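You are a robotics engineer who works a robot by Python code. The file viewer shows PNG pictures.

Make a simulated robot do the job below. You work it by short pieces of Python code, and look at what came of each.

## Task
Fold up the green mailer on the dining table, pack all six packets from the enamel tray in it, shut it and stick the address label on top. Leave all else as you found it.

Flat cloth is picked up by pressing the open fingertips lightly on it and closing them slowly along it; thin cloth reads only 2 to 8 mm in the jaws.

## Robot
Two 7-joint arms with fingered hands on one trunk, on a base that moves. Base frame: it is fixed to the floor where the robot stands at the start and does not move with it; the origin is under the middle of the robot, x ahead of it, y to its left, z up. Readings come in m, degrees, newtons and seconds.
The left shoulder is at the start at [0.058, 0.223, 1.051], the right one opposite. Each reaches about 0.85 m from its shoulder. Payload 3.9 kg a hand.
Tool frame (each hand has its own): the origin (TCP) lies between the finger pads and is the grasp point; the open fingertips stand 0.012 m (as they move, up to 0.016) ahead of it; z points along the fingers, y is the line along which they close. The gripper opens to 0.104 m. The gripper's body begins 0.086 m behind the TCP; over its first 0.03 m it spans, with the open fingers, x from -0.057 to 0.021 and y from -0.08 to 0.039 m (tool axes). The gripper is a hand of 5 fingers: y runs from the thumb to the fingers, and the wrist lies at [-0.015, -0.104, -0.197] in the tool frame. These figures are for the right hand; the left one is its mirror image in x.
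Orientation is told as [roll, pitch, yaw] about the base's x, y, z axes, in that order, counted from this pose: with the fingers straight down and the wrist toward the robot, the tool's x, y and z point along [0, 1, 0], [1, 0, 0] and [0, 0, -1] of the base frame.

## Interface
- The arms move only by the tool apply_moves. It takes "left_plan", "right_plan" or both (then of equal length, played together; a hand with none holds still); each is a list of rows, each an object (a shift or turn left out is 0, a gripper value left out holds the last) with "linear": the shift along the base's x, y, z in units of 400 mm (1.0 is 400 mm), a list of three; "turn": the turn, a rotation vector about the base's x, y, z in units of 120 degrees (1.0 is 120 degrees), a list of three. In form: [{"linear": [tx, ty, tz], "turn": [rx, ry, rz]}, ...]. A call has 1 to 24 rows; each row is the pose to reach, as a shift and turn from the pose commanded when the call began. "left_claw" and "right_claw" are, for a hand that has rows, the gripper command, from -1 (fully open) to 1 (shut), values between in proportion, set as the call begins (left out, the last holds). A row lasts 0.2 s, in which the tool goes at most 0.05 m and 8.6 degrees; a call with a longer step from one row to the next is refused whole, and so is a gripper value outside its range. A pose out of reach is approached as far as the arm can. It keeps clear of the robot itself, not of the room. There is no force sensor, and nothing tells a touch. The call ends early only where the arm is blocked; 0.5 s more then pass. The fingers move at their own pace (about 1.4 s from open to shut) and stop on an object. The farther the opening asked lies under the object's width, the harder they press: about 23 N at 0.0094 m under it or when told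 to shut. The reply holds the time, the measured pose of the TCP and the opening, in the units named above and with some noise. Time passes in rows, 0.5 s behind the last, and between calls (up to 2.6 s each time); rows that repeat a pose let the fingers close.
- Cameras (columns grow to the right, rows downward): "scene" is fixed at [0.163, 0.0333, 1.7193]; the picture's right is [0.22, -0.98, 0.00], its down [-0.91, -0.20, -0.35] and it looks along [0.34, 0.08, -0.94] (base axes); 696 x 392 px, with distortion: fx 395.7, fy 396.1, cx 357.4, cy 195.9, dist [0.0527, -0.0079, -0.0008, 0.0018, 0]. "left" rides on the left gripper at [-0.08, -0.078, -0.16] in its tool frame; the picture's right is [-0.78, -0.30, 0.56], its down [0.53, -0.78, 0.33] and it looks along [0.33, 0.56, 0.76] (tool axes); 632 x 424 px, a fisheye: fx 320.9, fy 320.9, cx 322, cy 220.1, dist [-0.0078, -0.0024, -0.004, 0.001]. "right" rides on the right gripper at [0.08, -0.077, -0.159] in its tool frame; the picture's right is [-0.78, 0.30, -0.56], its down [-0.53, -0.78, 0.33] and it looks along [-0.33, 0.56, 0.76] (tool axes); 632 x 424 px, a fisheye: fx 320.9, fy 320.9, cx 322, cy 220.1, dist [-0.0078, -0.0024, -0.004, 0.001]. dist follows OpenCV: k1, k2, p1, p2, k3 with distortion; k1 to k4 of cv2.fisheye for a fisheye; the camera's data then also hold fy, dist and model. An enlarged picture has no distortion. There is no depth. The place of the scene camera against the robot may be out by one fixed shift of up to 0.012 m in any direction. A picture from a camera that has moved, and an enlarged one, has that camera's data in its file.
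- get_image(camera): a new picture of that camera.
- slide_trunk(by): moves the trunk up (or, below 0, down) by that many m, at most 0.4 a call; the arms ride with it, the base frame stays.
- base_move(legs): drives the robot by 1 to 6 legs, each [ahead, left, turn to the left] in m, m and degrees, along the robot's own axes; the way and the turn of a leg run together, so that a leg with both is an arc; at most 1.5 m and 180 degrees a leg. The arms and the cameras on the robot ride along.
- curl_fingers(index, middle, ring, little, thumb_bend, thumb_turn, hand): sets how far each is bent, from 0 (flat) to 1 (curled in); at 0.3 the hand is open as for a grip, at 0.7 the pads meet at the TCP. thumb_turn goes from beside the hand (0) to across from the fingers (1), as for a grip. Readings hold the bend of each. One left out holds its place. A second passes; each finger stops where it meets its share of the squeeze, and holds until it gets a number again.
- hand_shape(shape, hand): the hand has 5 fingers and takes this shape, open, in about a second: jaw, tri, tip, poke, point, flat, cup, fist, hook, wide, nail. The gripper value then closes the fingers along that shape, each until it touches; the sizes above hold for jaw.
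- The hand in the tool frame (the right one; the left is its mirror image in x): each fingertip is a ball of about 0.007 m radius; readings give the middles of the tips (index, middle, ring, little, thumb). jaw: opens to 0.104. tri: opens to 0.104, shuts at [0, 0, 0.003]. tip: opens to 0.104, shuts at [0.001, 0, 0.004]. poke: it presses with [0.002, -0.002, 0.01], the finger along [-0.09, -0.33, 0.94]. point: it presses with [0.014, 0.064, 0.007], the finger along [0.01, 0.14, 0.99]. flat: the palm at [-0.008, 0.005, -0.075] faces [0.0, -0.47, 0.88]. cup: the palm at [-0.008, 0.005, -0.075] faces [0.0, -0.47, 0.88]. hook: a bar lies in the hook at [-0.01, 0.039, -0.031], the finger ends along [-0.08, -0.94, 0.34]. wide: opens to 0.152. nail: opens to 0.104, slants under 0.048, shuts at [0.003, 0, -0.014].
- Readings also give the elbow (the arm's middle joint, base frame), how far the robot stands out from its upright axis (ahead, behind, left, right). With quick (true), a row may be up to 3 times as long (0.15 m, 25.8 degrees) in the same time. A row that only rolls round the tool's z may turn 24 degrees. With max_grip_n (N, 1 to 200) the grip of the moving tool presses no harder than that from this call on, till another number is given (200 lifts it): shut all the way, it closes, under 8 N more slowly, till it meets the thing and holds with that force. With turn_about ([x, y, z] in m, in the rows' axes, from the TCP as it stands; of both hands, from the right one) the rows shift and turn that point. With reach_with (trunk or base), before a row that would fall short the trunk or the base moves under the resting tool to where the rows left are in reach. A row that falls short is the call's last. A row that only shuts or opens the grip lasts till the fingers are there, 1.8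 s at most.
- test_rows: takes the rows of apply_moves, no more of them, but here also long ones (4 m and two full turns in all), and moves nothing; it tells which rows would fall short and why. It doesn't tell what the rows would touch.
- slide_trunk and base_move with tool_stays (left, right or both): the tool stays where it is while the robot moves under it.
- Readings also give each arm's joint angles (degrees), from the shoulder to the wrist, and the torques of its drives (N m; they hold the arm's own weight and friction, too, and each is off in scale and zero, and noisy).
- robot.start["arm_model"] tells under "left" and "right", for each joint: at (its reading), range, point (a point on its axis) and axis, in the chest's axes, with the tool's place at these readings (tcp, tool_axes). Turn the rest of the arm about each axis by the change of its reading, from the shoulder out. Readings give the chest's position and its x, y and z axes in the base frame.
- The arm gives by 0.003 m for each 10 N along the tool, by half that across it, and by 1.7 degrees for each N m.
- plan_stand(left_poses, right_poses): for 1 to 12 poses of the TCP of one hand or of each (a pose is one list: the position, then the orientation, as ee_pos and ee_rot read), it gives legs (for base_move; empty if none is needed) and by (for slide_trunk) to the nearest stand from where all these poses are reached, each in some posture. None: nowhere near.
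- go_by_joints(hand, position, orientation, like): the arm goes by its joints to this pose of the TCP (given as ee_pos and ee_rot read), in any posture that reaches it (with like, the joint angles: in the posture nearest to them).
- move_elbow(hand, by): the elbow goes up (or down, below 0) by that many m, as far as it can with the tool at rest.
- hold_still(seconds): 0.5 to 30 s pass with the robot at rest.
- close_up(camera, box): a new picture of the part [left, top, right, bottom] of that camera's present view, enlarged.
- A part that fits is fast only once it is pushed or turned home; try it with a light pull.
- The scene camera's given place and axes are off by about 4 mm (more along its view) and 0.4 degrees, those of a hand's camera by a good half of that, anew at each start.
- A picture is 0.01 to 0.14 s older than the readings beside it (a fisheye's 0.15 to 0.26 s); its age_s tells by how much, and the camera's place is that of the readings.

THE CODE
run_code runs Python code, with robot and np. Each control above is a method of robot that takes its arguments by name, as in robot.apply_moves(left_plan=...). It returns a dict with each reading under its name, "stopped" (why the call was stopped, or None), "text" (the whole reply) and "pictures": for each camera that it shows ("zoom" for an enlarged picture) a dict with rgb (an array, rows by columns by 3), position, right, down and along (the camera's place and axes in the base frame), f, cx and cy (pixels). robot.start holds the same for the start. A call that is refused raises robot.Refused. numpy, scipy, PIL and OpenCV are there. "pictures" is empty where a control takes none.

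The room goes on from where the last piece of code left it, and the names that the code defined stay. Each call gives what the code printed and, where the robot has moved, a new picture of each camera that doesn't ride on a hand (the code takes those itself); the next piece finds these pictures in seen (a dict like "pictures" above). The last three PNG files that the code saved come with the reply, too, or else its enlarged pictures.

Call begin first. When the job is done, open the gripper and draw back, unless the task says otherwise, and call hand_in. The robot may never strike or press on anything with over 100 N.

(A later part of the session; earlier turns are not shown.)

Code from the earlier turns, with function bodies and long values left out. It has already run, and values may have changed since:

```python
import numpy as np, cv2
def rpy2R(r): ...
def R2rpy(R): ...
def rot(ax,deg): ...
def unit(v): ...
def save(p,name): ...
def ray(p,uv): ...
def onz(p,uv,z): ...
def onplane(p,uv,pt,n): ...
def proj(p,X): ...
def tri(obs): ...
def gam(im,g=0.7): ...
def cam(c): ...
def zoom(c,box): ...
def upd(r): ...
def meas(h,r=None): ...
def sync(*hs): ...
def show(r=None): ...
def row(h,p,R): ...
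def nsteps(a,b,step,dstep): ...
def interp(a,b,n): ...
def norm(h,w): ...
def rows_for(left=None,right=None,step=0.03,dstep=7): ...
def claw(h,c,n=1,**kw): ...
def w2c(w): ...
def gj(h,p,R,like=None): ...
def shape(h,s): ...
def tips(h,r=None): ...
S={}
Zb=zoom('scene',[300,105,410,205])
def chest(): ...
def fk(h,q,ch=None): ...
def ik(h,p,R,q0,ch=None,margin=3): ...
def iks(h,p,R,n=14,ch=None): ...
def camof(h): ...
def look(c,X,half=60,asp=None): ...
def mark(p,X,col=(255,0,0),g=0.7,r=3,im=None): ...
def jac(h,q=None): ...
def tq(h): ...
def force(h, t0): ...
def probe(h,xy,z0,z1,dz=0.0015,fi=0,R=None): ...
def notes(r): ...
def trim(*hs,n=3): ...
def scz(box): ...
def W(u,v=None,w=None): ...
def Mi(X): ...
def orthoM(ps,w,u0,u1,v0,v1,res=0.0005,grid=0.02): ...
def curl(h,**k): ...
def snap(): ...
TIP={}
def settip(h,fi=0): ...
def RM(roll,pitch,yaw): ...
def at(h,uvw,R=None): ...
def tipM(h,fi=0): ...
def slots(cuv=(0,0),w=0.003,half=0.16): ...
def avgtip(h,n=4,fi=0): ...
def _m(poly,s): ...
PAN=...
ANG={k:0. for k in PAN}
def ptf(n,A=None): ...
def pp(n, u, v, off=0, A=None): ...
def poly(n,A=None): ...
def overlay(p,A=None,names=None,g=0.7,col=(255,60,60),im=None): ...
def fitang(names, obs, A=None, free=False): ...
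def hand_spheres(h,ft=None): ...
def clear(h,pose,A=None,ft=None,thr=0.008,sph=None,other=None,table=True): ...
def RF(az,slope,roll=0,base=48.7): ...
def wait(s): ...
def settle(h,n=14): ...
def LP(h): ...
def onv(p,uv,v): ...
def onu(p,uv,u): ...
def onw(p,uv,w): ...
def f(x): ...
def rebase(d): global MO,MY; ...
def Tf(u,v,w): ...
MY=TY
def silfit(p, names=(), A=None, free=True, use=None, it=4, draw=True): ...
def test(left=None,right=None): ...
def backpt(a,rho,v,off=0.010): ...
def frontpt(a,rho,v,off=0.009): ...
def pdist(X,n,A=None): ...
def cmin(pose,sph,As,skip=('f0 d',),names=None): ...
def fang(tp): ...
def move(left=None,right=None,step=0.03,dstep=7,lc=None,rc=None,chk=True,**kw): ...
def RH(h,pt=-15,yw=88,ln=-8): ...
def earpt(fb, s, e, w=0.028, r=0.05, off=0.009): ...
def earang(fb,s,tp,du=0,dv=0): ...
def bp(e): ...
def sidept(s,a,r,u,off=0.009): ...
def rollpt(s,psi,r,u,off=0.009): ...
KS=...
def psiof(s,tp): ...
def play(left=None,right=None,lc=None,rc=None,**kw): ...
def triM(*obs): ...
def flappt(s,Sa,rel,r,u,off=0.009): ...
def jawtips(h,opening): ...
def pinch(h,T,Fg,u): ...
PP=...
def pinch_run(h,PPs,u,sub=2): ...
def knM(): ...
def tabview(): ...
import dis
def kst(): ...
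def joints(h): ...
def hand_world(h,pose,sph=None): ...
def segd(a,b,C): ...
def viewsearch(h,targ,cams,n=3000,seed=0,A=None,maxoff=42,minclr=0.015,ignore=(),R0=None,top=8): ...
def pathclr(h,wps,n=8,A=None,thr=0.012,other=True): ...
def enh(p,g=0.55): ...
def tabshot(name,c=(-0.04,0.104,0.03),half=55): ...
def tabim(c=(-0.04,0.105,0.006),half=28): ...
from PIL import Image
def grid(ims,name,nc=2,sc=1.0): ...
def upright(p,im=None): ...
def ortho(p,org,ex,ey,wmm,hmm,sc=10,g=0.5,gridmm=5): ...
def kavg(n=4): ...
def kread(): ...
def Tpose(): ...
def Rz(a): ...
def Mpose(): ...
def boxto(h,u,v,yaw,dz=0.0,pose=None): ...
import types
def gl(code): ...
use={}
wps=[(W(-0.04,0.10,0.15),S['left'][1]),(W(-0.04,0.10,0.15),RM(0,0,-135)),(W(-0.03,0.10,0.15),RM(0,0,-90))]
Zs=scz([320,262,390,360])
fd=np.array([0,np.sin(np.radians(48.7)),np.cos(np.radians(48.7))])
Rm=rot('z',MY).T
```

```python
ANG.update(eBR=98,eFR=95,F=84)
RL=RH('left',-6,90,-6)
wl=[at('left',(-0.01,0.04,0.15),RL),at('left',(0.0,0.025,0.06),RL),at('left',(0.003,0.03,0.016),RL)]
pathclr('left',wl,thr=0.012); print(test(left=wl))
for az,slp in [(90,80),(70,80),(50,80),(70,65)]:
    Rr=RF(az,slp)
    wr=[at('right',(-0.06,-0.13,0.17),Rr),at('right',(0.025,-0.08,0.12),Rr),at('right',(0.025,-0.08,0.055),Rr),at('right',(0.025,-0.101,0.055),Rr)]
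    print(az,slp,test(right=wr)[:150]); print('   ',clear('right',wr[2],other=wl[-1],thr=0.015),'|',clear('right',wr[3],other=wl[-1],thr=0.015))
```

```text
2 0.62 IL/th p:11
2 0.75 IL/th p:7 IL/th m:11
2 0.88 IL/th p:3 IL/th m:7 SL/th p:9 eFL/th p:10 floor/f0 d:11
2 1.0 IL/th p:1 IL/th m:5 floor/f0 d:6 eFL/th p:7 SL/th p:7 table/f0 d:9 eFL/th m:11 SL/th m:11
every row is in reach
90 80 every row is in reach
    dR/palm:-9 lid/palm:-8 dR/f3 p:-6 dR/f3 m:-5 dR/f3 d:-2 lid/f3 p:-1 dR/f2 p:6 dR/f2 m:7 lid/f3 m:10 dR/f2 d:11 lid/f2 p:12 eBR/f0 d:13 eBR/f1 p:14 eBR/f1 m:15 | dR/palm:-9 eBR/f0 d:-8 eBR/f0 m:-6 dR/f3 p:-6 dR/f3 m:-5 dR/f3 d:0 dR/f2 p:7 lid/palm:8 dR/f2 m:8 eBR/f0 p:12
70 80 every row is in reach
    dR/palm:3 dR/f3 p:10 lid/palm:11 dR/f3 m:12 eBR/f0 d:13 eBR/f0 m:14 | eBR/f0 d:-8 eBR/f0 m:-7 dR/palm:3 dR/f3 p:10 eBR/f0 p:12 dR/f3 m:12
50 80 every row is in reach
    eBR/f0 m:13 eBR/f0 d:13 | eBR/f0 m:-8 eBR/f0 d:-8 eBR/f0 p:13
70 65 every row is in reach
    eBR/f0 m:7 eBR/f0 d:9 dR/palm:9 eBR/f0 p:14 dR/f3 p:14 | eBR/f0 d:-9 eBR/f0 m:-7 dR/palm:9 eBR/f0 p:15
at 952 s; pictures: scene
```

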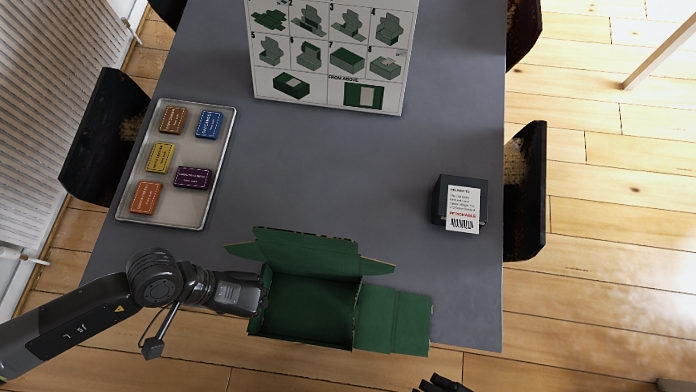

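```python
sphL=hand_spheres('left')
As=[dict(ANG,SR=90,spR=min(psi/2,85),IR=psi-min(psi/2,85),eBR=90,eFR=90) for psi in [0,30,50,70,90,110,130,150]]+[dict(ANG,SR=90,spR=min(psi,85),IR=psi-min(psi,85),eBR=90,eFR=90) for psi in [50,70,90,110,130]]
def minclear(pose,sph,As,skip=('f0 d',),skipP=('floor',)):
    C,r,nm=sph; X=Mi(pose[0]+C@pose[1].T); best=(9,None)
    for k,A in enumerate(As):
        for n in (PAN if k==0 else ['IR','IL']):
            dd=pdist(X,n,A)-r
            if n in skipP: dd=np.where([a in skip or a=='f0 m' for a in nm],9,dd)
            i=dd.argmin()
            if dd[i]<best[0]: best=(dd[i],n,nm[i],k)
    return best
out=[]
for yw in [90,75,60,45]:
  for pt in [-10,-5,0,5]:
    for ln in [-10,-5,0]:
      for uv in [(0.003,0.02),(0.003,0.03),(0.015,0.02),(0.015,0.03),(0.015,0.04),(-0.01,0.03)]:
        pose=at('left',(uv[0],uv[1],0.011),RH('left',pt,yw,ln))
        b=minclear(pose,sphL,As); out.append((b[0],yw,pt,ln,uv,b[1:]))
out.sort(key=lambda x:-x[0])
for o in out[:12]: print(o)
```

```text
(np.float64(0.016744387606817387), 60, -5, -5, (0.003, 0.02), ('F', 'th p', 0))
(np.float64(0.016744387606817374), 60, -5, -5, (0.003, 0.03), ('F', 'th p', 0))
(np.float64(0.015807077061751787), 60, 0, -5, (0.003, 0.03), ('B', 'f3 p', 0))
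(np.float64(0.015784722864546054), 60, -10, 0, (0.003, 0.02), ('B', 'f3 p', 0))
(np.float64(0.01507847658967519), 75, 0, 0, (-0.01, 0.03), ('IL', 'th p', 0))
(np.float64(0.014674160111464532), 60, 0, 0, (-0.01, 0.03), ('F', 'th p', 0))
(np.float64(0.014659875369265734), 75, 0, -5, (0.003, 0.03), ('IL', 'th p', 0))
(np.float64(0.01465987536926572), 75, 0, -5, (-0.01, 0.03), ('IL', 'th p', 0))
(np.float64(0.014499335386053849), 75, 0, -10, (0.003, 0.03), ('IL', 'th p', 0))
(np.float64(0.014191200190354865), 60, 5, 0, (-0.01, 0.03), ('IR', 'palm', 9))
(np.float64(0.01417336998553543), 60, -10, -10, (0.015, 0.02), ('IL', 'wrist', 0))
(np.float64(0.014057580678128276), 60, 5, -10, (0.003, 0.03), ('IR', 'palm', 9))
at 952 s; pictures: none, as the robot has not moved
```

```python
RL=RH('left',-5,60,-5)
wl=[at('left',(-0.01,0.04,0.15),RL),at('left',(0.003,0.025,0.09),RL),at('left',(0.003,0.025,0.018),RL)]
pathclr('left',wl,thr=0.011); move(left=wl)
tl0=tq('left')
for w in [0.008,0.001,-0.002]:
    move(left=[at('left',(0.003,0.025,w),RL)],step=0.005); print(w,tipM('left',0),np.round(force('left',tl0),1))
Rr=RF(50,80)
wr=[at('right',(-0.10,-0.16,0.19),Rr),at('right',(0.0,-0.09,0.13),Rr),at('right',(0.025,-0.08,0.11),Rr),at('right',(0.025,-0.08,0.06),Rr)]
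pathclr('right',wr,thr=0.012); print(test(right=wr))
```

```text
2 1.0 floor/f0 d:8 table/f0 d:11
0.008 [ 1.4 23.6 10.3] [ 0.  -0.   0.1]
0.001 [ 1.6 23.4 10.7] [ -1.9   3.5 -10. ]
-0.002 [ 1.9 24.  11. ] [ -0.7   2.6 -12.1]
every row is in reach
at 957 s; pictures: scene
```

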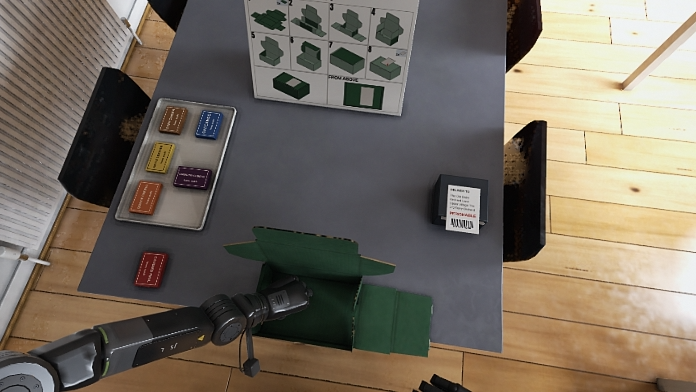

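```python
move(right=wr); trim('right'); print(tipM('right',0))
move(right=[at('right',(0.025,-0.1005,0.06),Rr)],step=0.006); print(tipM('right',0))
move(right=[at('right',(0.025,-0.08,0.06),Rr),at('right',(-0.027,-0.08,0.06),Rr)],step=0.015)
move(right=[at('right',(-0.027,-0.1005,0.06),Rr)],step=0.006); print(tipM('right',0))
move(right=[at('right',(-0.027,-0.085,0.06),Rr),at('right',(-0.027,-0.085,0.12),Rr),at('right',(-0.12,-0.2,0.16),RF(35,50))],step=0.02)
Zs=scz([320,262,390,360])
Image.fromarray(ortho(Zs,(0,-100,79),(0,-1,0),(1,0,0),70,180,5,0.7,10)).save('a.png')
```

```text
[ 26.1 -79.7  61.9]
[ 25.4 -94.9  59.2]
[-26.1 -96.   59.5]
at 973 s; pictures: scene, a.png
```

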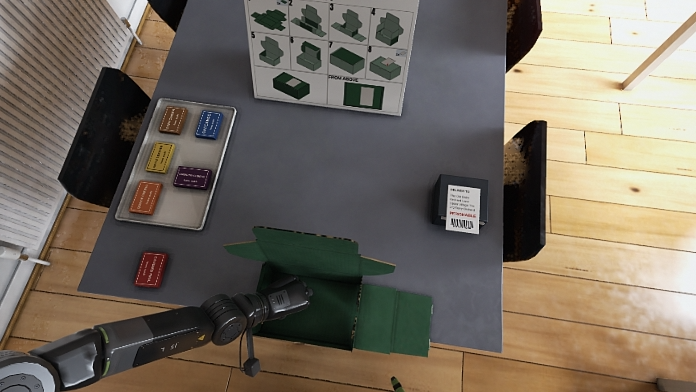

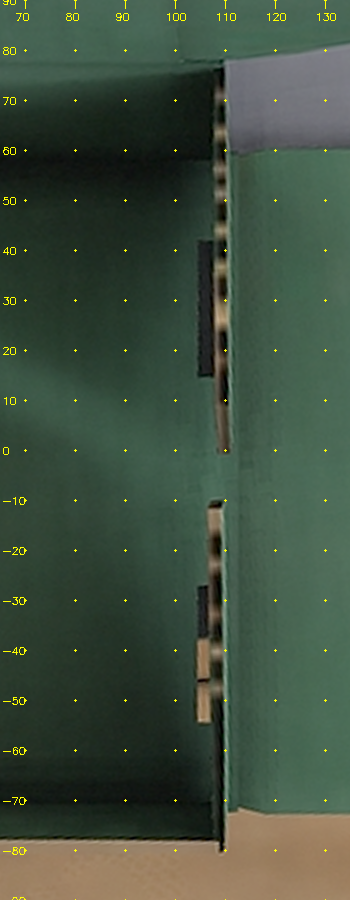

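```python
ANG.update(eBR=90,eFR=90)
wpre=[at('right',(-0.12,-0.19,0.05),RF(15,0)),at('right',(-0.11,-0.178,-0.017),RF(15,-5))]
wks=[at('right',sidept(-1,a,r,u),RF(az,s_)) for a,r,u,az,s_ in KS]
pathclr('right',wpre+wks[:1],thr=0.012)
for (a,r,u,az,s_),wp in zip(KS,wks):
    print(a,clear('right',wp,A=dict(ANG,SR=max(a,0)),other=S['left'],thr=0.012))
print(test(right=wpre+wks))
```

```text
2 0.5 SR/f0 d:11
2 0.62 SR/f0 d:8
2 0.75 SR/f0 d:7
2 0.88 SR/f0 d:6 SR/f0 m:8
2 1.0 SR/f0 m:4 SR/f0 d:5 IR/f0 m:11 IR/f0 d:11
-8 SR/f0 m:4 SR/f0 d:5 IR/f0 m:11 IR/f0 d:11
0 SR/f0 m:-4 SR/f0 d:-4 IR/f0 m:5 IR/f0 d:6
20 SR/f0 m:-3 SR/f0 d:-3 IR/f0 m:2 IR/f0 d:2
35 SR/f0 d:-2 SR/f0 m:0 IR/f0 m:0 IR/f0 d:0
50 IR/f0 d:-2 IR/f0 m:4
65 IR/f0 d:-1 IR/f0 m:10
80 IR/f0 d:-1
90 IR/f0 d:0
right hand would fall short: row 1 (row 1: joint 4 at its end (1 is at the shoulder); short by 0.156 m and 45.0 degrees; another posture of the arm reaches the last pose; with reach_with the robot looks for a place from which the rows are in reach)
at 973 s; pictures: scene
```

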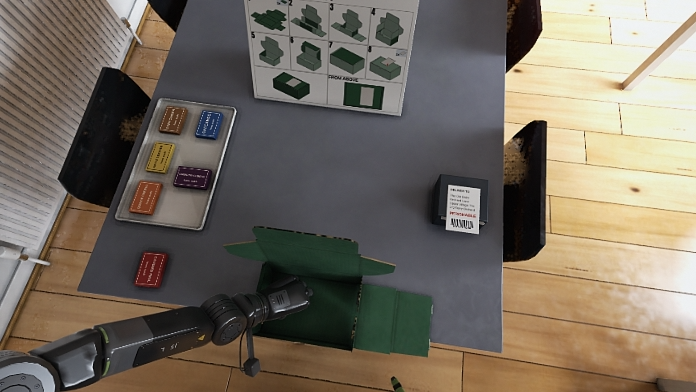

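```python
move(left=[at('left',(0.003,0.025,0.025),RL)],step=0.008)
S['r']=robot.slide_trunk(by=0.06,tool_stays='both'); print(S['r']['stopped'])
S['r']=robot.base_move(legs=[[-0.04,0,0]],tool_stays='both'); print(S['r']['stopped'])
show(); trim('left','right'); show()
print(test(right=wpre+wks))
wroll=[at('right',rollpt(-1,psi,r,-0.01),RF(86,s_)) for psi,r,s_ in [(20,.06,20),(45,.06,35),(70,.06,50),(90,.058,65),(110,.055,80),(130,.052,88),(150,.05,90)]]
print(test(right=wpre+wks+wroll))
```

```text
None
None
left [0.2269 0.1852 0.7892] [4.5, -7.4, -56.4] w 0.0001 err [-0.1  0.3  1.4] 0.2 q [97.3, 16.6, -133.2, 74.2, -39.4, 8.0, 137.4] elb [-0.0325, 0.4508, 1.1559]
right [ 0.053  -0.1178  0.8938] [0.1, 1.4, 39.1] w 0.0855 err [ 1.   1.3 -3.1] 0.2 q [66.6, 81.5, -73.2, 128.8, 71.4, -50.3, 16.3] elb [-0.2194, -0.4152, 1.1213]
t 977.5 stopped None
left [0.2264 0.1851 0.7896] [4.5, -7.4, -56.4] w 0.0001 err [-0.  0.  0.] 0.0 q [97.3, 16.6, -133.3, 74.3, -39.3, 7.9, 137.3] elb [-0.0325, 0.4508, 1.1559]
right [ 0.0515 -0.1169  0.8932] [0.1, 1.3, 39.1] w 0.0855 err [-0.3  0.3 -0.3] 0.0 q [66.6, 81.5, -73.2, 128.9, 71.4, -50.3, 16.4] elb [-0.2188, -0.4146, 1.1228]
t 979.0 stopped None
every row is in reach
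every row is in reach
at 979 s; pictures: scene
```

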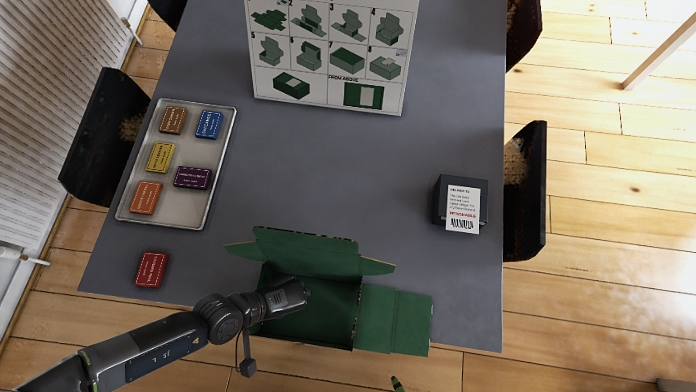

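```python
tl0=tq('left')
move(left=[at('left',(0.003,0.025,0.012),RL)],step=0.008)
move(left=[at('left',(0.003,0.025,-0.002),RL)],step=0.005); print(tipM('left',0),np.round(force('left',tl0),1))
move(right=wpre); trim('right'); print(tipM('right',0))
move(right=wks[:1],step=0.012); print(tipM('right',0))
Za=scz([250,240,470,364])
move(right=wks[1:5],step=0.012,dstep=4); print(tipM('right',0),tipM('left',0),np.round(force('left',tl0),1))
Zb=scz([250,240,470,364])
grid([Za['rgb'],overlay(Zb,dict(ANG,SR=50))],'a.png',1)
```

```text
[ 2.6 25.8 11.6] [ -1.7   2.5 -13.7]
[-110.5 -176.8  -12.7]
[ -59.1 -177.5  -14.4]
Traceback (most recent call last):
  File "code175", line 8, in <module>
    move(right=wks[1:5],step=0.012,dstep=4); print(tipM('right',0),tipM('left',0),np.round(force('left',tl0),1))
    ~~~~^^^^^^^^^^^^^^^^^^^^^^^^^^^^^^^^^^^
  File "code75", line 4, in move
    if not t.startswith('every'): raise RuntimeError('not run: '+t)
                                  ^^^^^^^^^^^^^^^^^^^^^^^^^^^^^^^^^
RuntimeError: not run: right hand would fall short: row 4 (row 4: joint 7 at its end (1 is at the shoulder); short by 0.006 m and 2.0 degrees; another posture of the arm reaches the last pose; with reach_with the robot looks for a place from which the rows are in reach)
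at 987 s; pictures: scene, 1406_zoom.png
```

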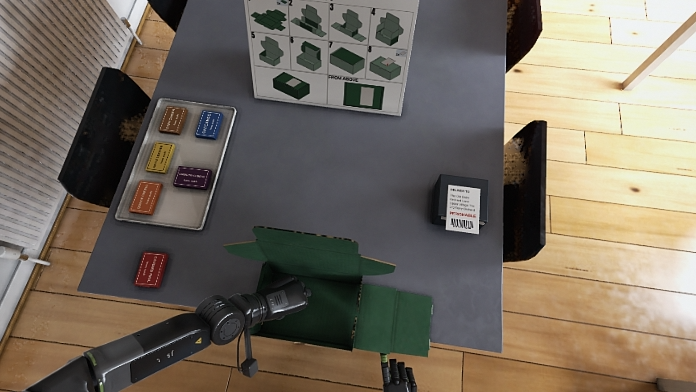

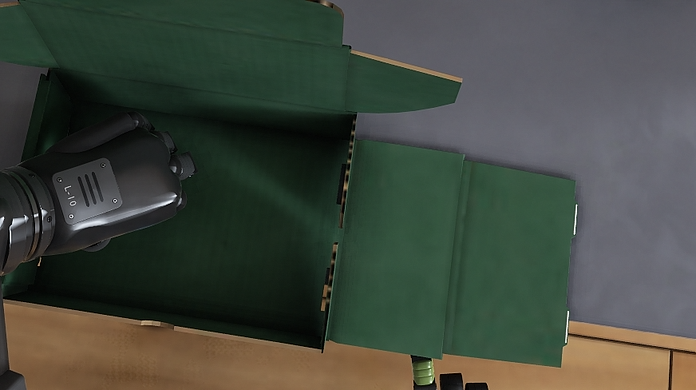

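```python
print(joints('right'))
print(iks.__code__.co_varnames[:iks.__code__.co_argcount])
for wp in [wpre[1],wks[0],wks[3],wks[5],wks[7],wroll[3],wroll[6]]:
    for q0 in [joints('right'),np.array([30,50,-50,120,0,-40,40.]),np.array([30,50,-50,120,-120,40,-120.])]:
        q,e=ik('right',wp[0],wp[1],q0); print(np.round(q),round(e,4),end=' | ')
    print()
```

```text
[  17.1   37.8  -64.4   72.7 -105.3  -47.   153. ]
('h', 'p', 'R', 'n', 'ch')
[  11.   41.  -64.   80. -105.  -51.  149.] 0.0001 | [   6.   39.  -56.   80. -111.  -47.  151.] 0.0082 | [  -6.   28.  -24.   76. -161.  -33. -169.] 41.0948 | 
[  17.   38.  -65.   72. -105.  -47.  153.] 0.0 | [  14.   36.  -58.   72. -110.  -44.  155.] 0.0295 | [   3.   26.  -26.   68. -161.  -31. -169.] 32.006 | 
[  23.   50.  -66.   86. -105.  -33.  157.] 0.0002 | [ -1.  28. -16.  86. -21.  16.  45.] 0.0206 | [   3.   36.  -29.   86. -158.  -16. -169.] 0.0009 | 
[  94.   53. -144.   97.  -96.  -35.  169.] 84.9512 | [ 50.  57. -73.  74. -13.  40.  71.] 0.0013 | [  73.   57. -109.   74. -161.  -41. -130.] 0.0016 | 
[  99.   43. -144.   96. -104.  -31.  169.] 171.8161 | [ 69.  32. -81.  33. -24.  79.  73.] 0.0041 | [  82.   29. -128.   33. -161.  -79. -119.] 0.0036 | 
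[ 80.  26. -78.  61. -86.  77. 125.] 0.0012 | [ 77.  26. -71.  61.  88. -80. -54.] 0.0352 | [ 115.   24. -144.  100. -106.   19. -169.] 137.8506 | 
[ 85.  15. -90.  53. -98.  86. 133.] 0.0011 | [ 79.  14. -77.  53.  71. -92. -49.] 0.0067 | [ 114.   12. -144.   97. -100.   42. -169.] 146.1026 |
at 987 s; pictures: none, as the robot has not moved
```

```python
free=at('right',(-0.11,-0.36,0.16),RF(15,0))
move(right=[wpre[1],at('right',(-0.12,-0.26,-0.017),RF(15,-5)),at('right',(-0.12,-0.34,0.06),RF(15,0))],step=0.02)
print(joints('right'))
print(test(right=[free]))
q,e=ik('right',free[0],free[1],np.array([20,50,-50,110,70,45,-25.])); print(np.round(q),e)
```

```text
[   8.5   70.   -62.7   92.6 -101.7  -49.2  164.9]
every row is in reach
[  9.  86. -58. 107.  88.  44. -16.] 0.00026619451364407284
at 991 s; pictures: scene
```

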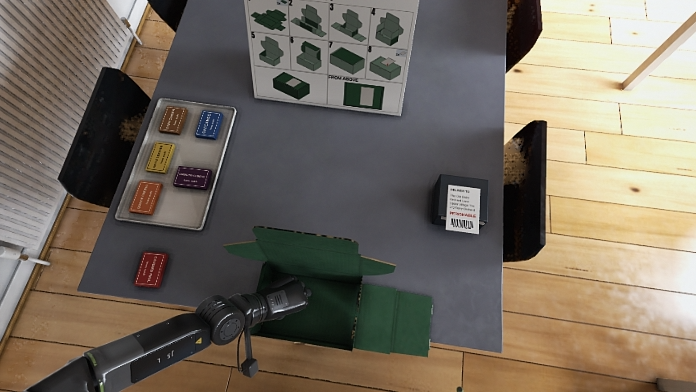

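```python
free=at('right',(-0.11,-0.40,0.2),RF(15,0))
move(right=[free])
q,e=ik('right',free[0],free[1],np.array([10,86,-58,107,88,44,-16.])); print(np.round(q),e)
gj('right',free[0],free[1],like=list(map(float,q)))
show()
wpre=[at('right',(-0.12,-0.30,0.06),RF(15,0)),at('right',(-0.12,-0.24,-0.017),RF(15,-5)),at('right',(-0.11,-0.178,-0.017),RF(15,-5))]
print(test(right=wpre+wks+wroll))
```

```text
[ 10.  94. -58. 107.  85.  46.  -6.] 0.0001609477197660697
left [0.2299 0.1813 0.7729] [4.8, -8.4, -56.2] w 0.0001 err [ 2.9 -3.6 12.1] 1.0 q [93.7, 16.8, -130.6, 71.7, -41.3, 7.7, 136.2] elb [-0.0298, 0.4522, 1.135]
right [ 0.1056 -0.2738  0.8713] [0.2, -48.6, 18.9] w 0.0855 err [ 0.6  0.2 -0.2] 0.2 q [13.1, 95.0, -61.3, 108.5, 85.5, 46.2, -6.6] elb [-0.2717, -0.4239, 1.1629]
t 999.0 stopped None
every row is in reach
at 999 s; pictures: scene
```

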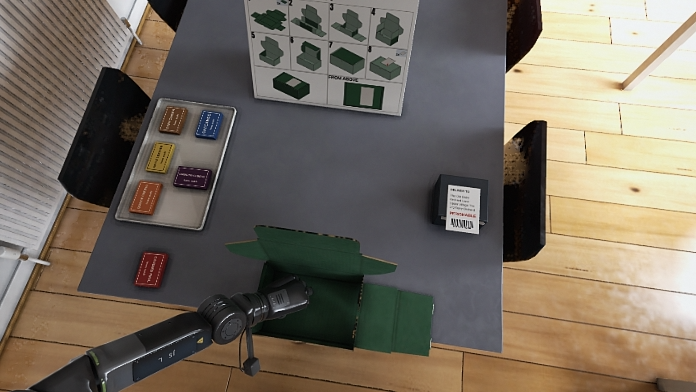

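```python
Zs=scz([170,200,450,357]); d=silfit(Zs,use=['IR','SR']); rebase(d)
print(tipM('left',0), np.round(force('left',tl0),1))
def mkpaths():
    global wpre,wks,wroll
    wpre=[at('right',(-0.12,-0.30,0.06),RF(15,0)),at('right',(-0.12,-0.24,-0.017),RF(15,-5)),at('right',(-0.11,-0.178,-0.017),RF(15,-5))]
    wks=[at('right',sidept(-1,a,r,u),RF(az,s_)) for a,r,u,az,s_ in KS]
    wroll=[at('right',rollpt(-1,psi,r,-0.01),RF(86,s_)) for psi,r,s_ in [(20,.06,20),(45,.06,35),(70,.06,50),(90,.058,65),(110,.055,80),(130,.052,88),(150,.05,90)]]
mkpaths()
move(right=wpre); trim('right'); print(tipM('right',0),joints('right'))
Zs=scz([170,200,450,357]); d=silfit(Zs,use=['IR','SR']); rebase(d); mkpaths()
print(tipM('left',0), np.round(force('left',tl0),1), Mi(S['left'][0]+S['left'][1]@TIP['left']))
print(test(right=wks+wroll))
```

```text
{'du': 1.9, 'dv': -2.4, 'dyaw': -0.1} inliers 0.98
MO in table frame [-152.9   -9.8   -1. ] yaw -0.6
[ 5.  22.3 11.7] [ -2.6   2.4 -14. ]
[-110.2 -177.8  -14.3] [ 10.1  41.5 -63.4  80.2  75.1  50.6 -31.3]
{'du': 0.2, 'dv': -0.0, 'dyaw': -0.1} inliers 0.97
MO in table frame [-152.7   -9.8   -1. ] yaw -0.7
[ 3.9 23.3 10. ] [ -1.3   1.  -14. ] [ 0.0008  0.0274 -0.002 ]
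every row is in reach
at 1004 s; pictures: scene, 1418_zoom.png, 1424_zoom.png
```

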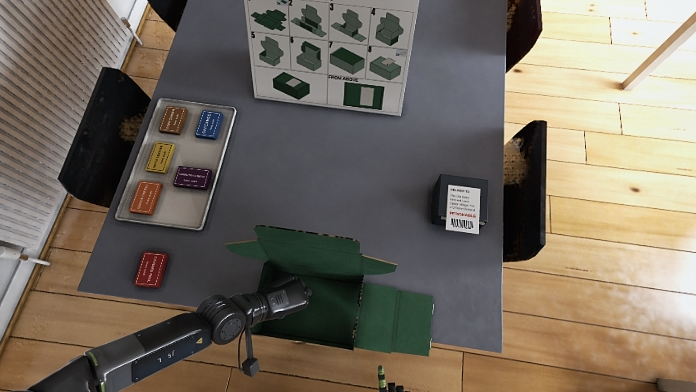

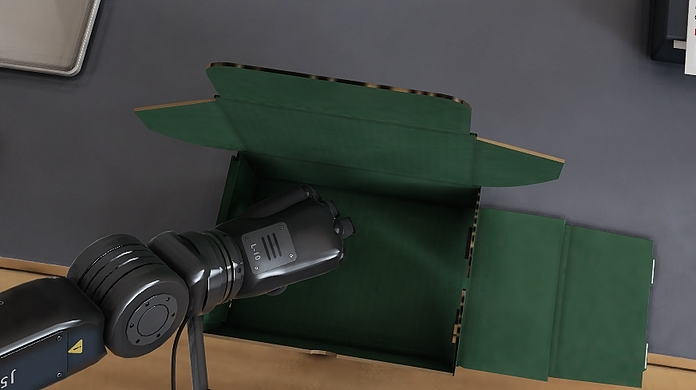

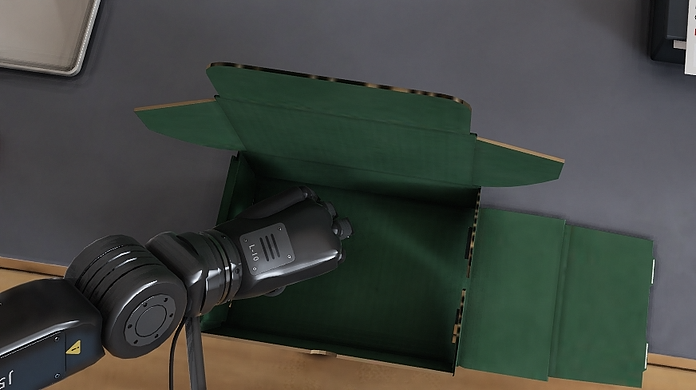

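```python
move(right=wks[:1],step=0.012); print(tipM('right',0))
move(right=wks[1:5],step=0.012,dstep=4); print(tipM('right',0),tipM('left',0),np.round(force('left',tl0),1),joints('right'))
Zb=scz([250,240,470,364])
Image.fromarray(overlay(Zb,dict(ANG,SR=50))).save('a.png')
```

```text
[ -56.2 -177.2  -16.7]
[ -40.2 -185.5   82. ] [ 3.9 23.4 10.1] [  0.5  -0.9 -15.6] [ 43.8  61.  -83.1  88.3  51.1  24.4  11. ]
at 1009 s; pictures: scene, a.png
```

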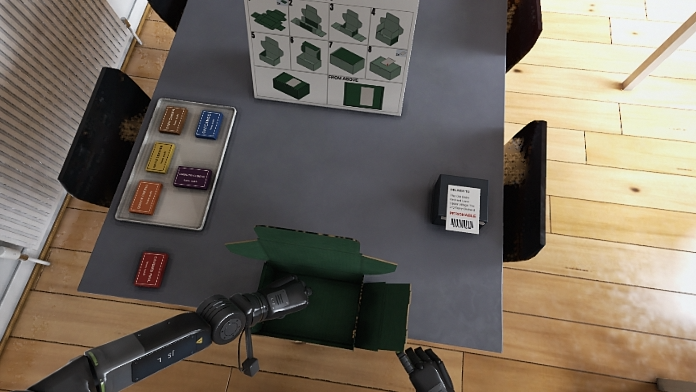

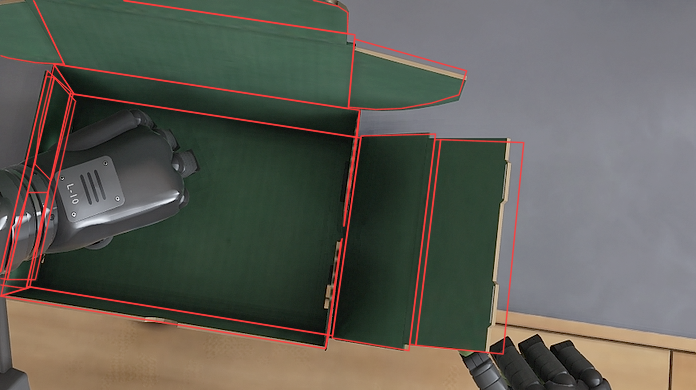

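```python
move(right=wks[5:],step=0.012,dstep=4); print(tipM('right',0),tipM('left',0),np.round(force('left',tl0),1),joints('right'))
Za=scz([250,240,470,364])
move(right=wroll[:2],step=0.01,dstep=4); print(tipM('right',0),tipM('left',0),np.round(force('left',tl0),1),joints('right'))
Zb=scz([250,240,470,364])
grid([overlay(Za,dict(ANG,SR=90)),overlay(Zb,dict(ANG,SR=90,spR=30,IR=15))],'a.png',1)
pl=cam('left'); save(enh(pl,0.7),'b.png')
```

```text
[ -17.2 -118.8  145.5] [ 4.2 23.  10.1] [  0.5   0.6 -15.6] [  78.7   31.3 -115.1   34.5    7.    77.3   64.2]
[ -7.9 -75.5 133.7] [ 3.9 23.4 10.2] [  0.1   0.5 -15.2] [  96.3   32.2 -127.9   56.8   -6.    56.5   79.3]
at 1016 s; pictures: scene, a.png, b.png
```

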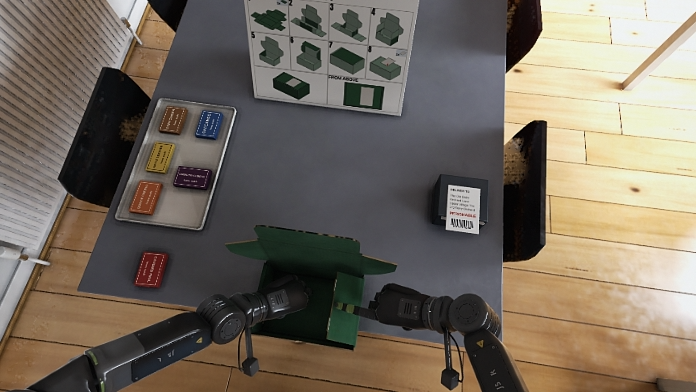

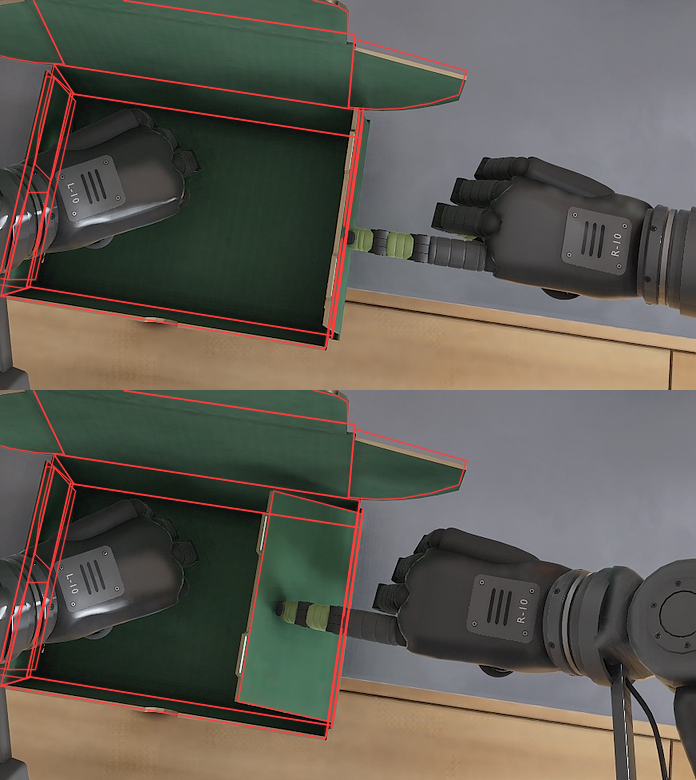

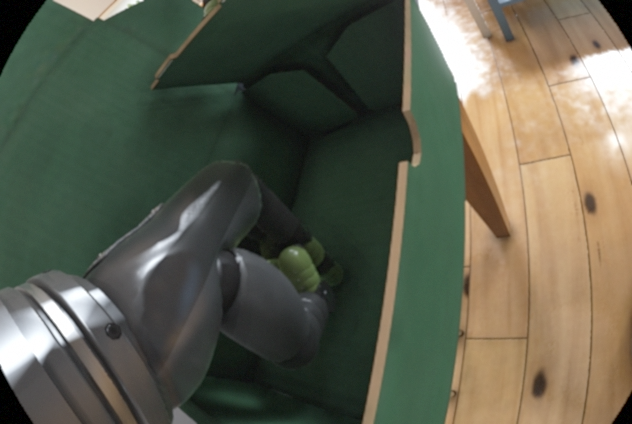

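```python
for wp,psi in zip(wroll[2:],[70,90,110,130,150]):
    print(psi,clear('right',wp,A=dict(ANG,SR=90,spR=min(psi*0.6,85),IR=psi-min(psi*0.6,85)),other=S['left'],thr=0.012))
tr0=tq('right')
move(right=wroll[2:5],step=0.01,dstep=4); print(tipM('right',0),tipM('left',0),np.round(force('left',tl0),1),joints('right'),S['r']['right_bend'])
print(np.round(np.array(rollpt(-1,110,.055,-.01))*1000))
Zb=scz([250,240,470,364])
Image.fromarray(overlay(Zb,dict(ANG,SR=90,spR=65,IR=45))).save('a.png')
pl=cam('left'); save(enh(pl,0.6),'b.png')
pr=cam('right'); save(enh(pr,0.6),'c.png')
```

```text
70 IR/f0 d:-1
90 IR/f0 d:-1
110 IR/f0 d:-2
130 IR/f0 d:-2
150 IR/f0 d:-3 SR/f1 p:1 IR/f1 p:1 SR/f1 m:2 IR/f1 m:2 SR/f2 p:8 SR/f2 m:9 IR/f2 p:9 IR/f2 m:10 eBR/f1 p:11 eBR/f1 m:12 eBR/f2 p:12 IR/f0 m:12
[-16.6 -46.   76.9] [ 4.2 23.2 10. ] [  1.6   1.  -16.1] [ 107.    12.7 -133.9   58.9  -49.    61.1  124.9] [0.0, 0.93, 0.95, 0.96, 1.0, 1.0]
[-10. -52.  76.]
at 1019 s; pictures: scene, a.png, b.png, c.png
```

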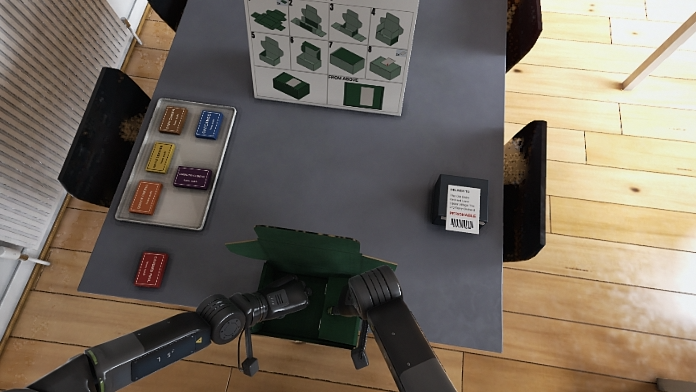

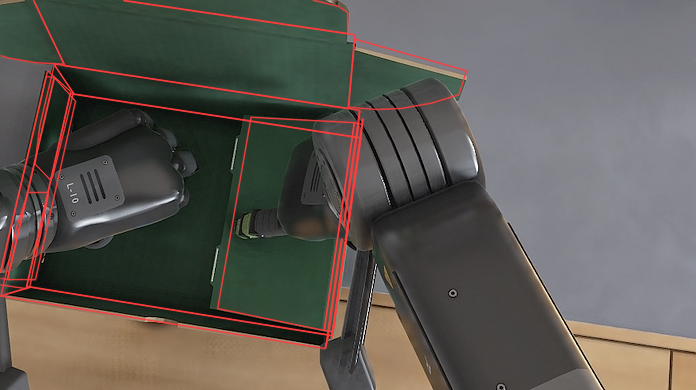

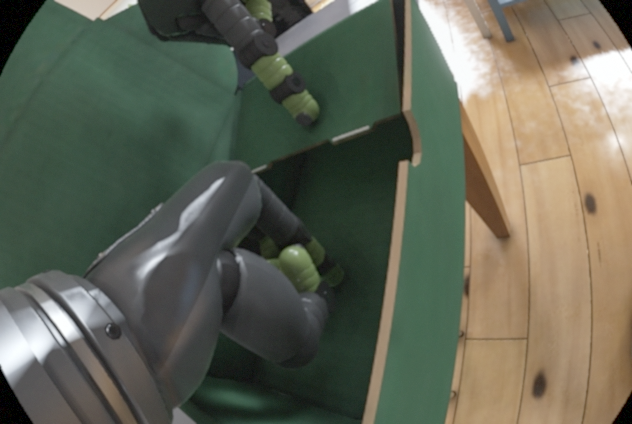

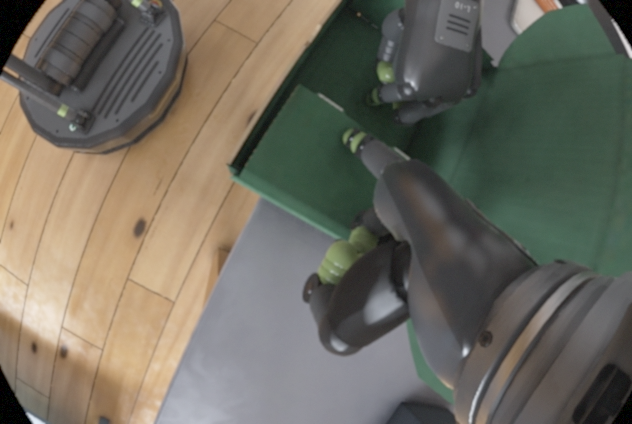

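```python
move(right=wroll[5:6],step=0.008,dstep=3); print(tipM('right',0),tipM('left',0),np.round(force('left',tl0),1),S['r']['right_bend'],np.round(np.array(rollpt(-1,130,.052,-.01))*1000))
pl=cam('left'); save(enh(pl,0.6),'a.png')
w150=at('right',rollpt(-1,148,.047,-0.01),RF(86,90))
move(right=[w150],step=0.008,dstep=3); print(tipM('right',0),tipM('left',0),np.round(force('left',tl0),1),S['r']['right_bend'],np.round(np.array(rollpt(-1,148,.047,-.01))*1000))
pl=cam('left'); save(enh(pl,0.6),'b.png')
pr=cam('right'); save(enh(pr,0.6),'c.png')
```

```text
[-12.2 -59.9  58.5] [ 4.1 23.5 10. ] [  2.6  -0.2 -16.9] [0.01, 0.93, 0.95, 0.96, 1.0, 1.0] [-10. -61.  59.]
[-13.2 -64.6  49.1] [ 4.2 23.3 10. ] [  2.1   0.6 -16.6] [0.0, 0.93, 0.95, 0.96, 1.0, 1.0] [-10. -74.  49.]
at 1022 s; pictures: scene, a.png, b.png, c.png
```

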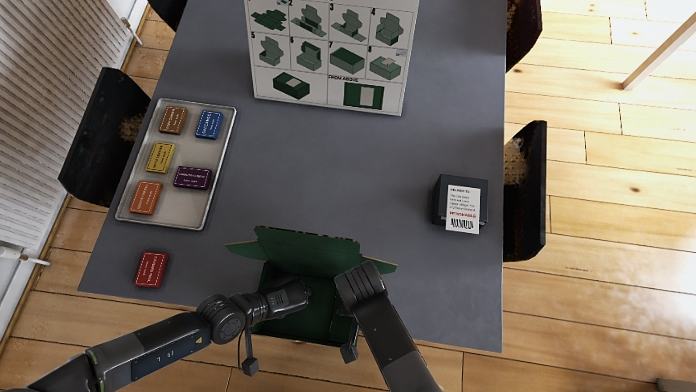

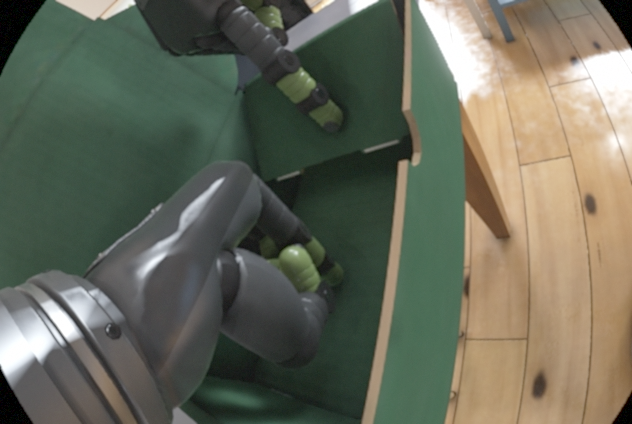

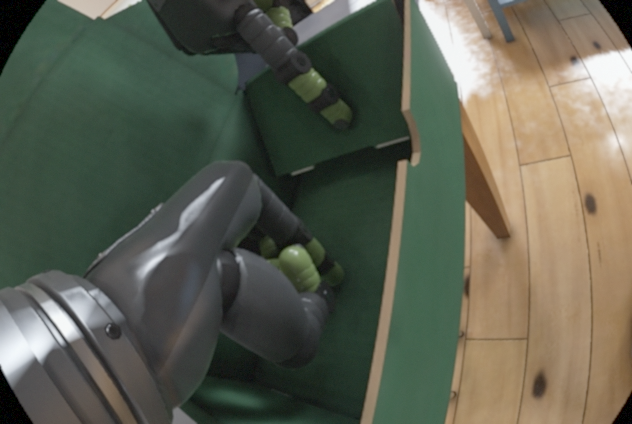

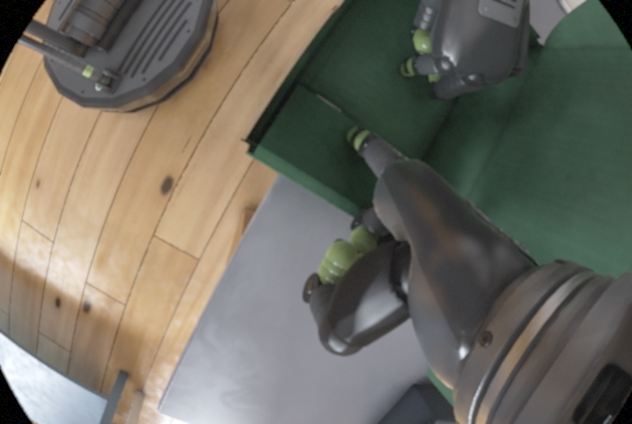

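```python
w2=at('right',(-0.01,-0.078,0.040),RF(86,92))
print(clear('right',w2,A=dict(ANG,SR=90,spR=80,IR=70),other=S['left'],thr=0.012))
move(right=[w2],step=0.005,dstep=3); print(tipM('right',0),tipM('left',0),np.round(force('left',tl0),1),S['r']['right_bend'])
pl=cam('left'); save(enh(pl,0.6),'a.png')
move(right=[w150,wroll[5],wroll[4]],step=0.005,dstep=3)
move(right=[at('right',(-0.01,-0.05,0.10),RF(86,75))],step=0.005,dstep=3)
pl=cam('left'); save(enh(pl,0.6),'b.png')
move(right=[at('right',(-0.02,-0.07,0.14),RF(86,60)),at('right',(-0.04,-0.17,0.18),RF(80,45))],step=0.02)
Zb=scz([250,240,470,364])
Image.fromarray(overlay(Zb,dict(ANG,SR=90,spR=65,IR=45))).save('c.png')
```

```text
SR/f1 p:-4 SR/f1 m:-3 IR/f0 d:-2 IR/f1 p:-2 IR/f1 m:-1 SR/f2 p:4 SR/f2 m:5 IR/f2 p:6 IR/f2 m:7 eBR/f1 p:8 eBR/f1 m:9 eBR/f2 p:9 eBR/f2 m:10 IR/f0 m:12
[ -5.8 -72.9  42.1] [ 4.2 23.3 10. ] [  2.9  -0.5 -16.8] [0.0, 0.94, 0.95, 0.96, 1.0, 1.0]
at 1030 s; pictures: scene, a.png, b.png, c.png
```

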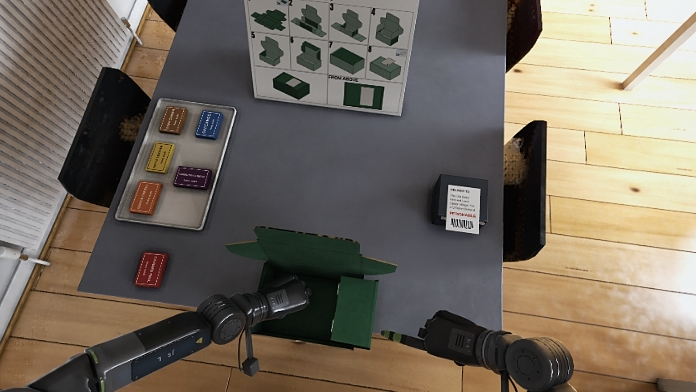

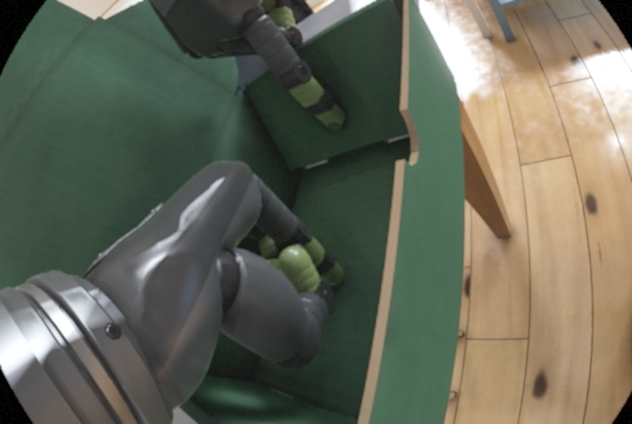

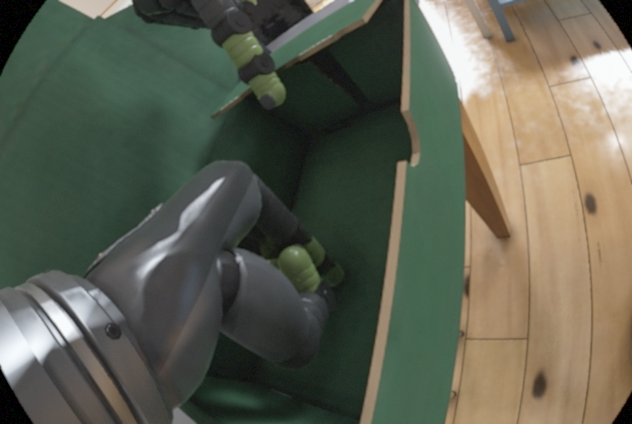

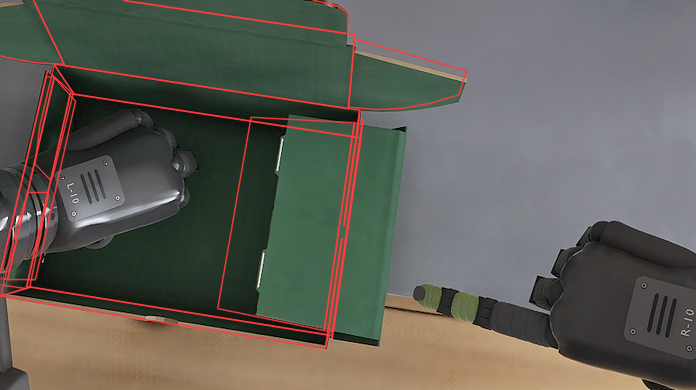

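```python
p0_,R0_=S['right']
move(right=[(p0_+np.array([-0.02,-0.06,0.05]),R0_)])
shape('right','jaw'); claw('right',w2c(0.085),4); settle('right')
pl=cam('left'); Zb=scz([290,250,420,364])
A1=dict(ANG,SR=70,spR=65,IR=45)
grid([overlay(Zb,A1,['SR','IR','spR']),overlay(pl,A1,['SR','IR','spR','F'])],'a.png',1)
print(pinch('right',(143,60),(66,99),0.0)[1:], PP if 'PP' in globals() else None)
dis.dis(pinch_run)
```

```text
right [0.38, 0.37, 0.37, 0.38, 0.37, 0.98] [0.0056 0.0482 0.0038]
(np.float64(0.07151338250816033),) [(108, (136, 66), (50, 88)), (114, (129, 58), (52, 74)), (122, (125, 52), (54, 62)), (135, (123, 46), (60, 50)), (150, (122, 42), (69, 40)), (165, (121, 38), (83, 34)), (180, (120.5, 35), (97.5, 33))]
   1            RESUME                   0

   2            LOAD_GLOBAL              1 (range + NULL)
                LOAD_CONST               1 (1)
                LOAD_GLOBAL              3 (len + NULL)
                LOAD_FAST                1 (PPs)
                CALL                     1
                CALL                     2
                GET_ITER
        L1:     EXTENDED_ARG             1
                FOR_ITER               300 (to L10)
                STORE_FAST               4 (i)

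   3            LOAD_GLOBAL              1 (range + NULL)
                LOAD_CONST               1 (1)
                LOAD_FAST                3 (sub)
                LOAD_CONST               1 (1)
                BINARY_OP                0 (+)
                CALL                     2
                GET_ITER
        L2:     FOR_ITER               186 (to L3)
                STORE_FAST               5 (k)

   4            LOAD_FAST_LOAD_FAST     83 (k, sub)
                BINARY_OP               11 (/)
                STORE_FAST               6 (t)
                LOAD_GLOBAL              4 (np)
                LOAD_ATTR                7 (array + NULL|self)
                LOAD_FAST_LOAD_FAST     20 (PPs, i)
                LOAD_CONST               1 (1)
                BINARY_OP               10 (-)
                BINARY_SUBSCR
                LOAD_CONST               1 (1)
                BINARY_SUBSCR
                CALL                     1
                LOAD_CONST               1 (1)
                LOAD_FAST                6 (t)
                BINARY_OP               10 (-)
                BINARY_OP                5 (*)
                LOAD_GLOBAL              4 (np)
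                LOAD_ATTR                7 (array + NULL|self)
                LOAD_FAST_LOAD_FAST     20 (PPs, i)
                BINARY_SUBSCR
                LOAD_CONST               1 (1)
                BINARY_SUBSCR
                CALL                     1
                LOAD_FAST                6 (t)
                BINARY_OP                5 (*)
                BINARY_OP                0 (+)
                STORE_FAST               7 (T)
                LOAD_GLOBAL              4 (np)
                LOAD_ATTR                7 (array + NULL|self)
                LOAD_FAST_LOAD_FAST     20 (PPs, i)
                LOAD_CONST               1 (1)
                BINARY_OP               10 (-)
                BINARY_SUBSCR
                LOAD_CONST               2 (2)
                BINARY_SUBSCR
                CALL                     1
                LOAD_CONST               1 (1)
                LOAD_FAST                6 (t)
                BINARY_OP               10 (-)
                BINARY_OP                5 (*)
                LOAD_GLOBAL              4 (np)
                LOAD_ATTR                7 (array + NULL|self)
                LOAD_FAST_LOAD_FAST     20 (PPs, i)
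                BINARY_SUBSCR
                LOAD_CONST               2 (2)
                BINARY_SUBSCR
                CALL                     1
                LOAD_FAST                6 (t)
                BINARY_OP                5 (*)
                BINARY_OP                0 (+)
                STORE_FAST               8 (Fg)

   5            LOAD_GLOBAL              9 (pinch + NULL)
                LOAD_FAST_LOAD_FAST      7 (h, T)
                LOAD_FAST_LOAD_FAST    130 (Fg, u)
                CALL                     4
                UNPACK_SEQUENCE          2
                STORE_FAST_STORE_FAST  154 (q, op)
                LOAD_GLOBAL             11 (move + NULL)
                LOAD_CONST              14 (())
                BUILD_MAP                0
                LOAD_FAST_LOAD_FAST      9 (h, q)
                LOAD_FAST                0 (h)
                LOAD_CONST               3 (0)
                BINARY_SUBSCR
                LOAD_CONST               4 ('c')
                BINARY_OP                0 (+)
                LOAD_GLOBAL             13 (w2c + NULL)
                LOAD_FAST               10 (op)
                CALL                     1
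                BUILD_MAP                2
                DICT_MERGE               1
                LOAD_CONST               5 (0.004)
                LOAD_CONST               6 (3)
                LOAD_CONST               7 (False)
                LOAD_CONST               8 (('step', 'dstep', 'chk'))
                BUILD_CONST_KEY_MAP      3
                DICT_MERGE               1
                CALL_FUNCTION_EX         1
                POP_TOP
                JUMP_BACKWARD          188 (to L2)

   3    L3:     END_FOR
                POP_TOP

   6            LOAD_FAST                0 (h)
                LOAD_CONST               9 ('right')
                COMPARE_OP              88 (bool(==))
                POP_JUMP_IF_FALSE        2 (to L4)
                LOAD_CONST              10 ('left')
                JUMP_FORWARD             1 (to L5)
        L4:     LOAD_CONST               9 ('right')
        L5:     STORE_FAST              11 (o)

   7            LOAD_GLOBAL             15 (print + NULL)
                LOAD_FAST_LOAD_FAST     20 (PPs, i)
                BINARY_SUBSCR
                LOAD_CONST               3 (0)
                BINARY_SUBSCR
                LOAD_GLOBAL             16 (S)
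                LOAD_CONST              11 ('r')
                BINARY_SUBSCR
                LOAD_FAST                0 (h)
                LOAD_CONST              12 ('_width')
                BINARY_OP                0 (+)
                BINARY_SUBSCR
                LOAD_CONST              13 ((0, 1, 2, 4))
                GET_ITER
                LOAD_FAST_AND_CLEAR     12 (j)
                SWAP                     2
        L6:     BUILD_LIST               0
                SWAP                     2
                GET_ITER
        L7:     FOR_ITER                28 (to L8)
                STORE_FAST              12 (j)
                LOAD_GLOBAL             19 (tipM + NULL)
                LOAD_FAST_LOAD_FAST     12 (h, j)
                CALL                     2
                LOAD_ATTR               21 (tolist + NULL|self)
                CALL                     0
                LIST_APPEND              2
                JUMP_BACKWARD           30 (to L7)
        L8:     END_FOR
                POP_TOP
        L9:     SWAP                     2
                STORE_FAST              12 (j)
                LOAD_GLOBAL             19 (tipM + NULL)
                LOAD_FAST               11 (o)
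                CALL                     1
                CALL                     4
                POP_TOP
                EXTENDED_ARG             1
                JUMP_BACKWARD          303 (to L1)

   2   L10:     END_FOR
                POP_TOP
                RETURN_CONST             0 (None)

  --   L11:     SWAP                     2
                POP_TOP

   7            SWAP                     2
                STORE_FAST              12 (j)
                RERAISE                  0
ExceptionTable:
  L6 to L9 -> L11 [7]
at 1037 s; pictures: scene, a.png
```

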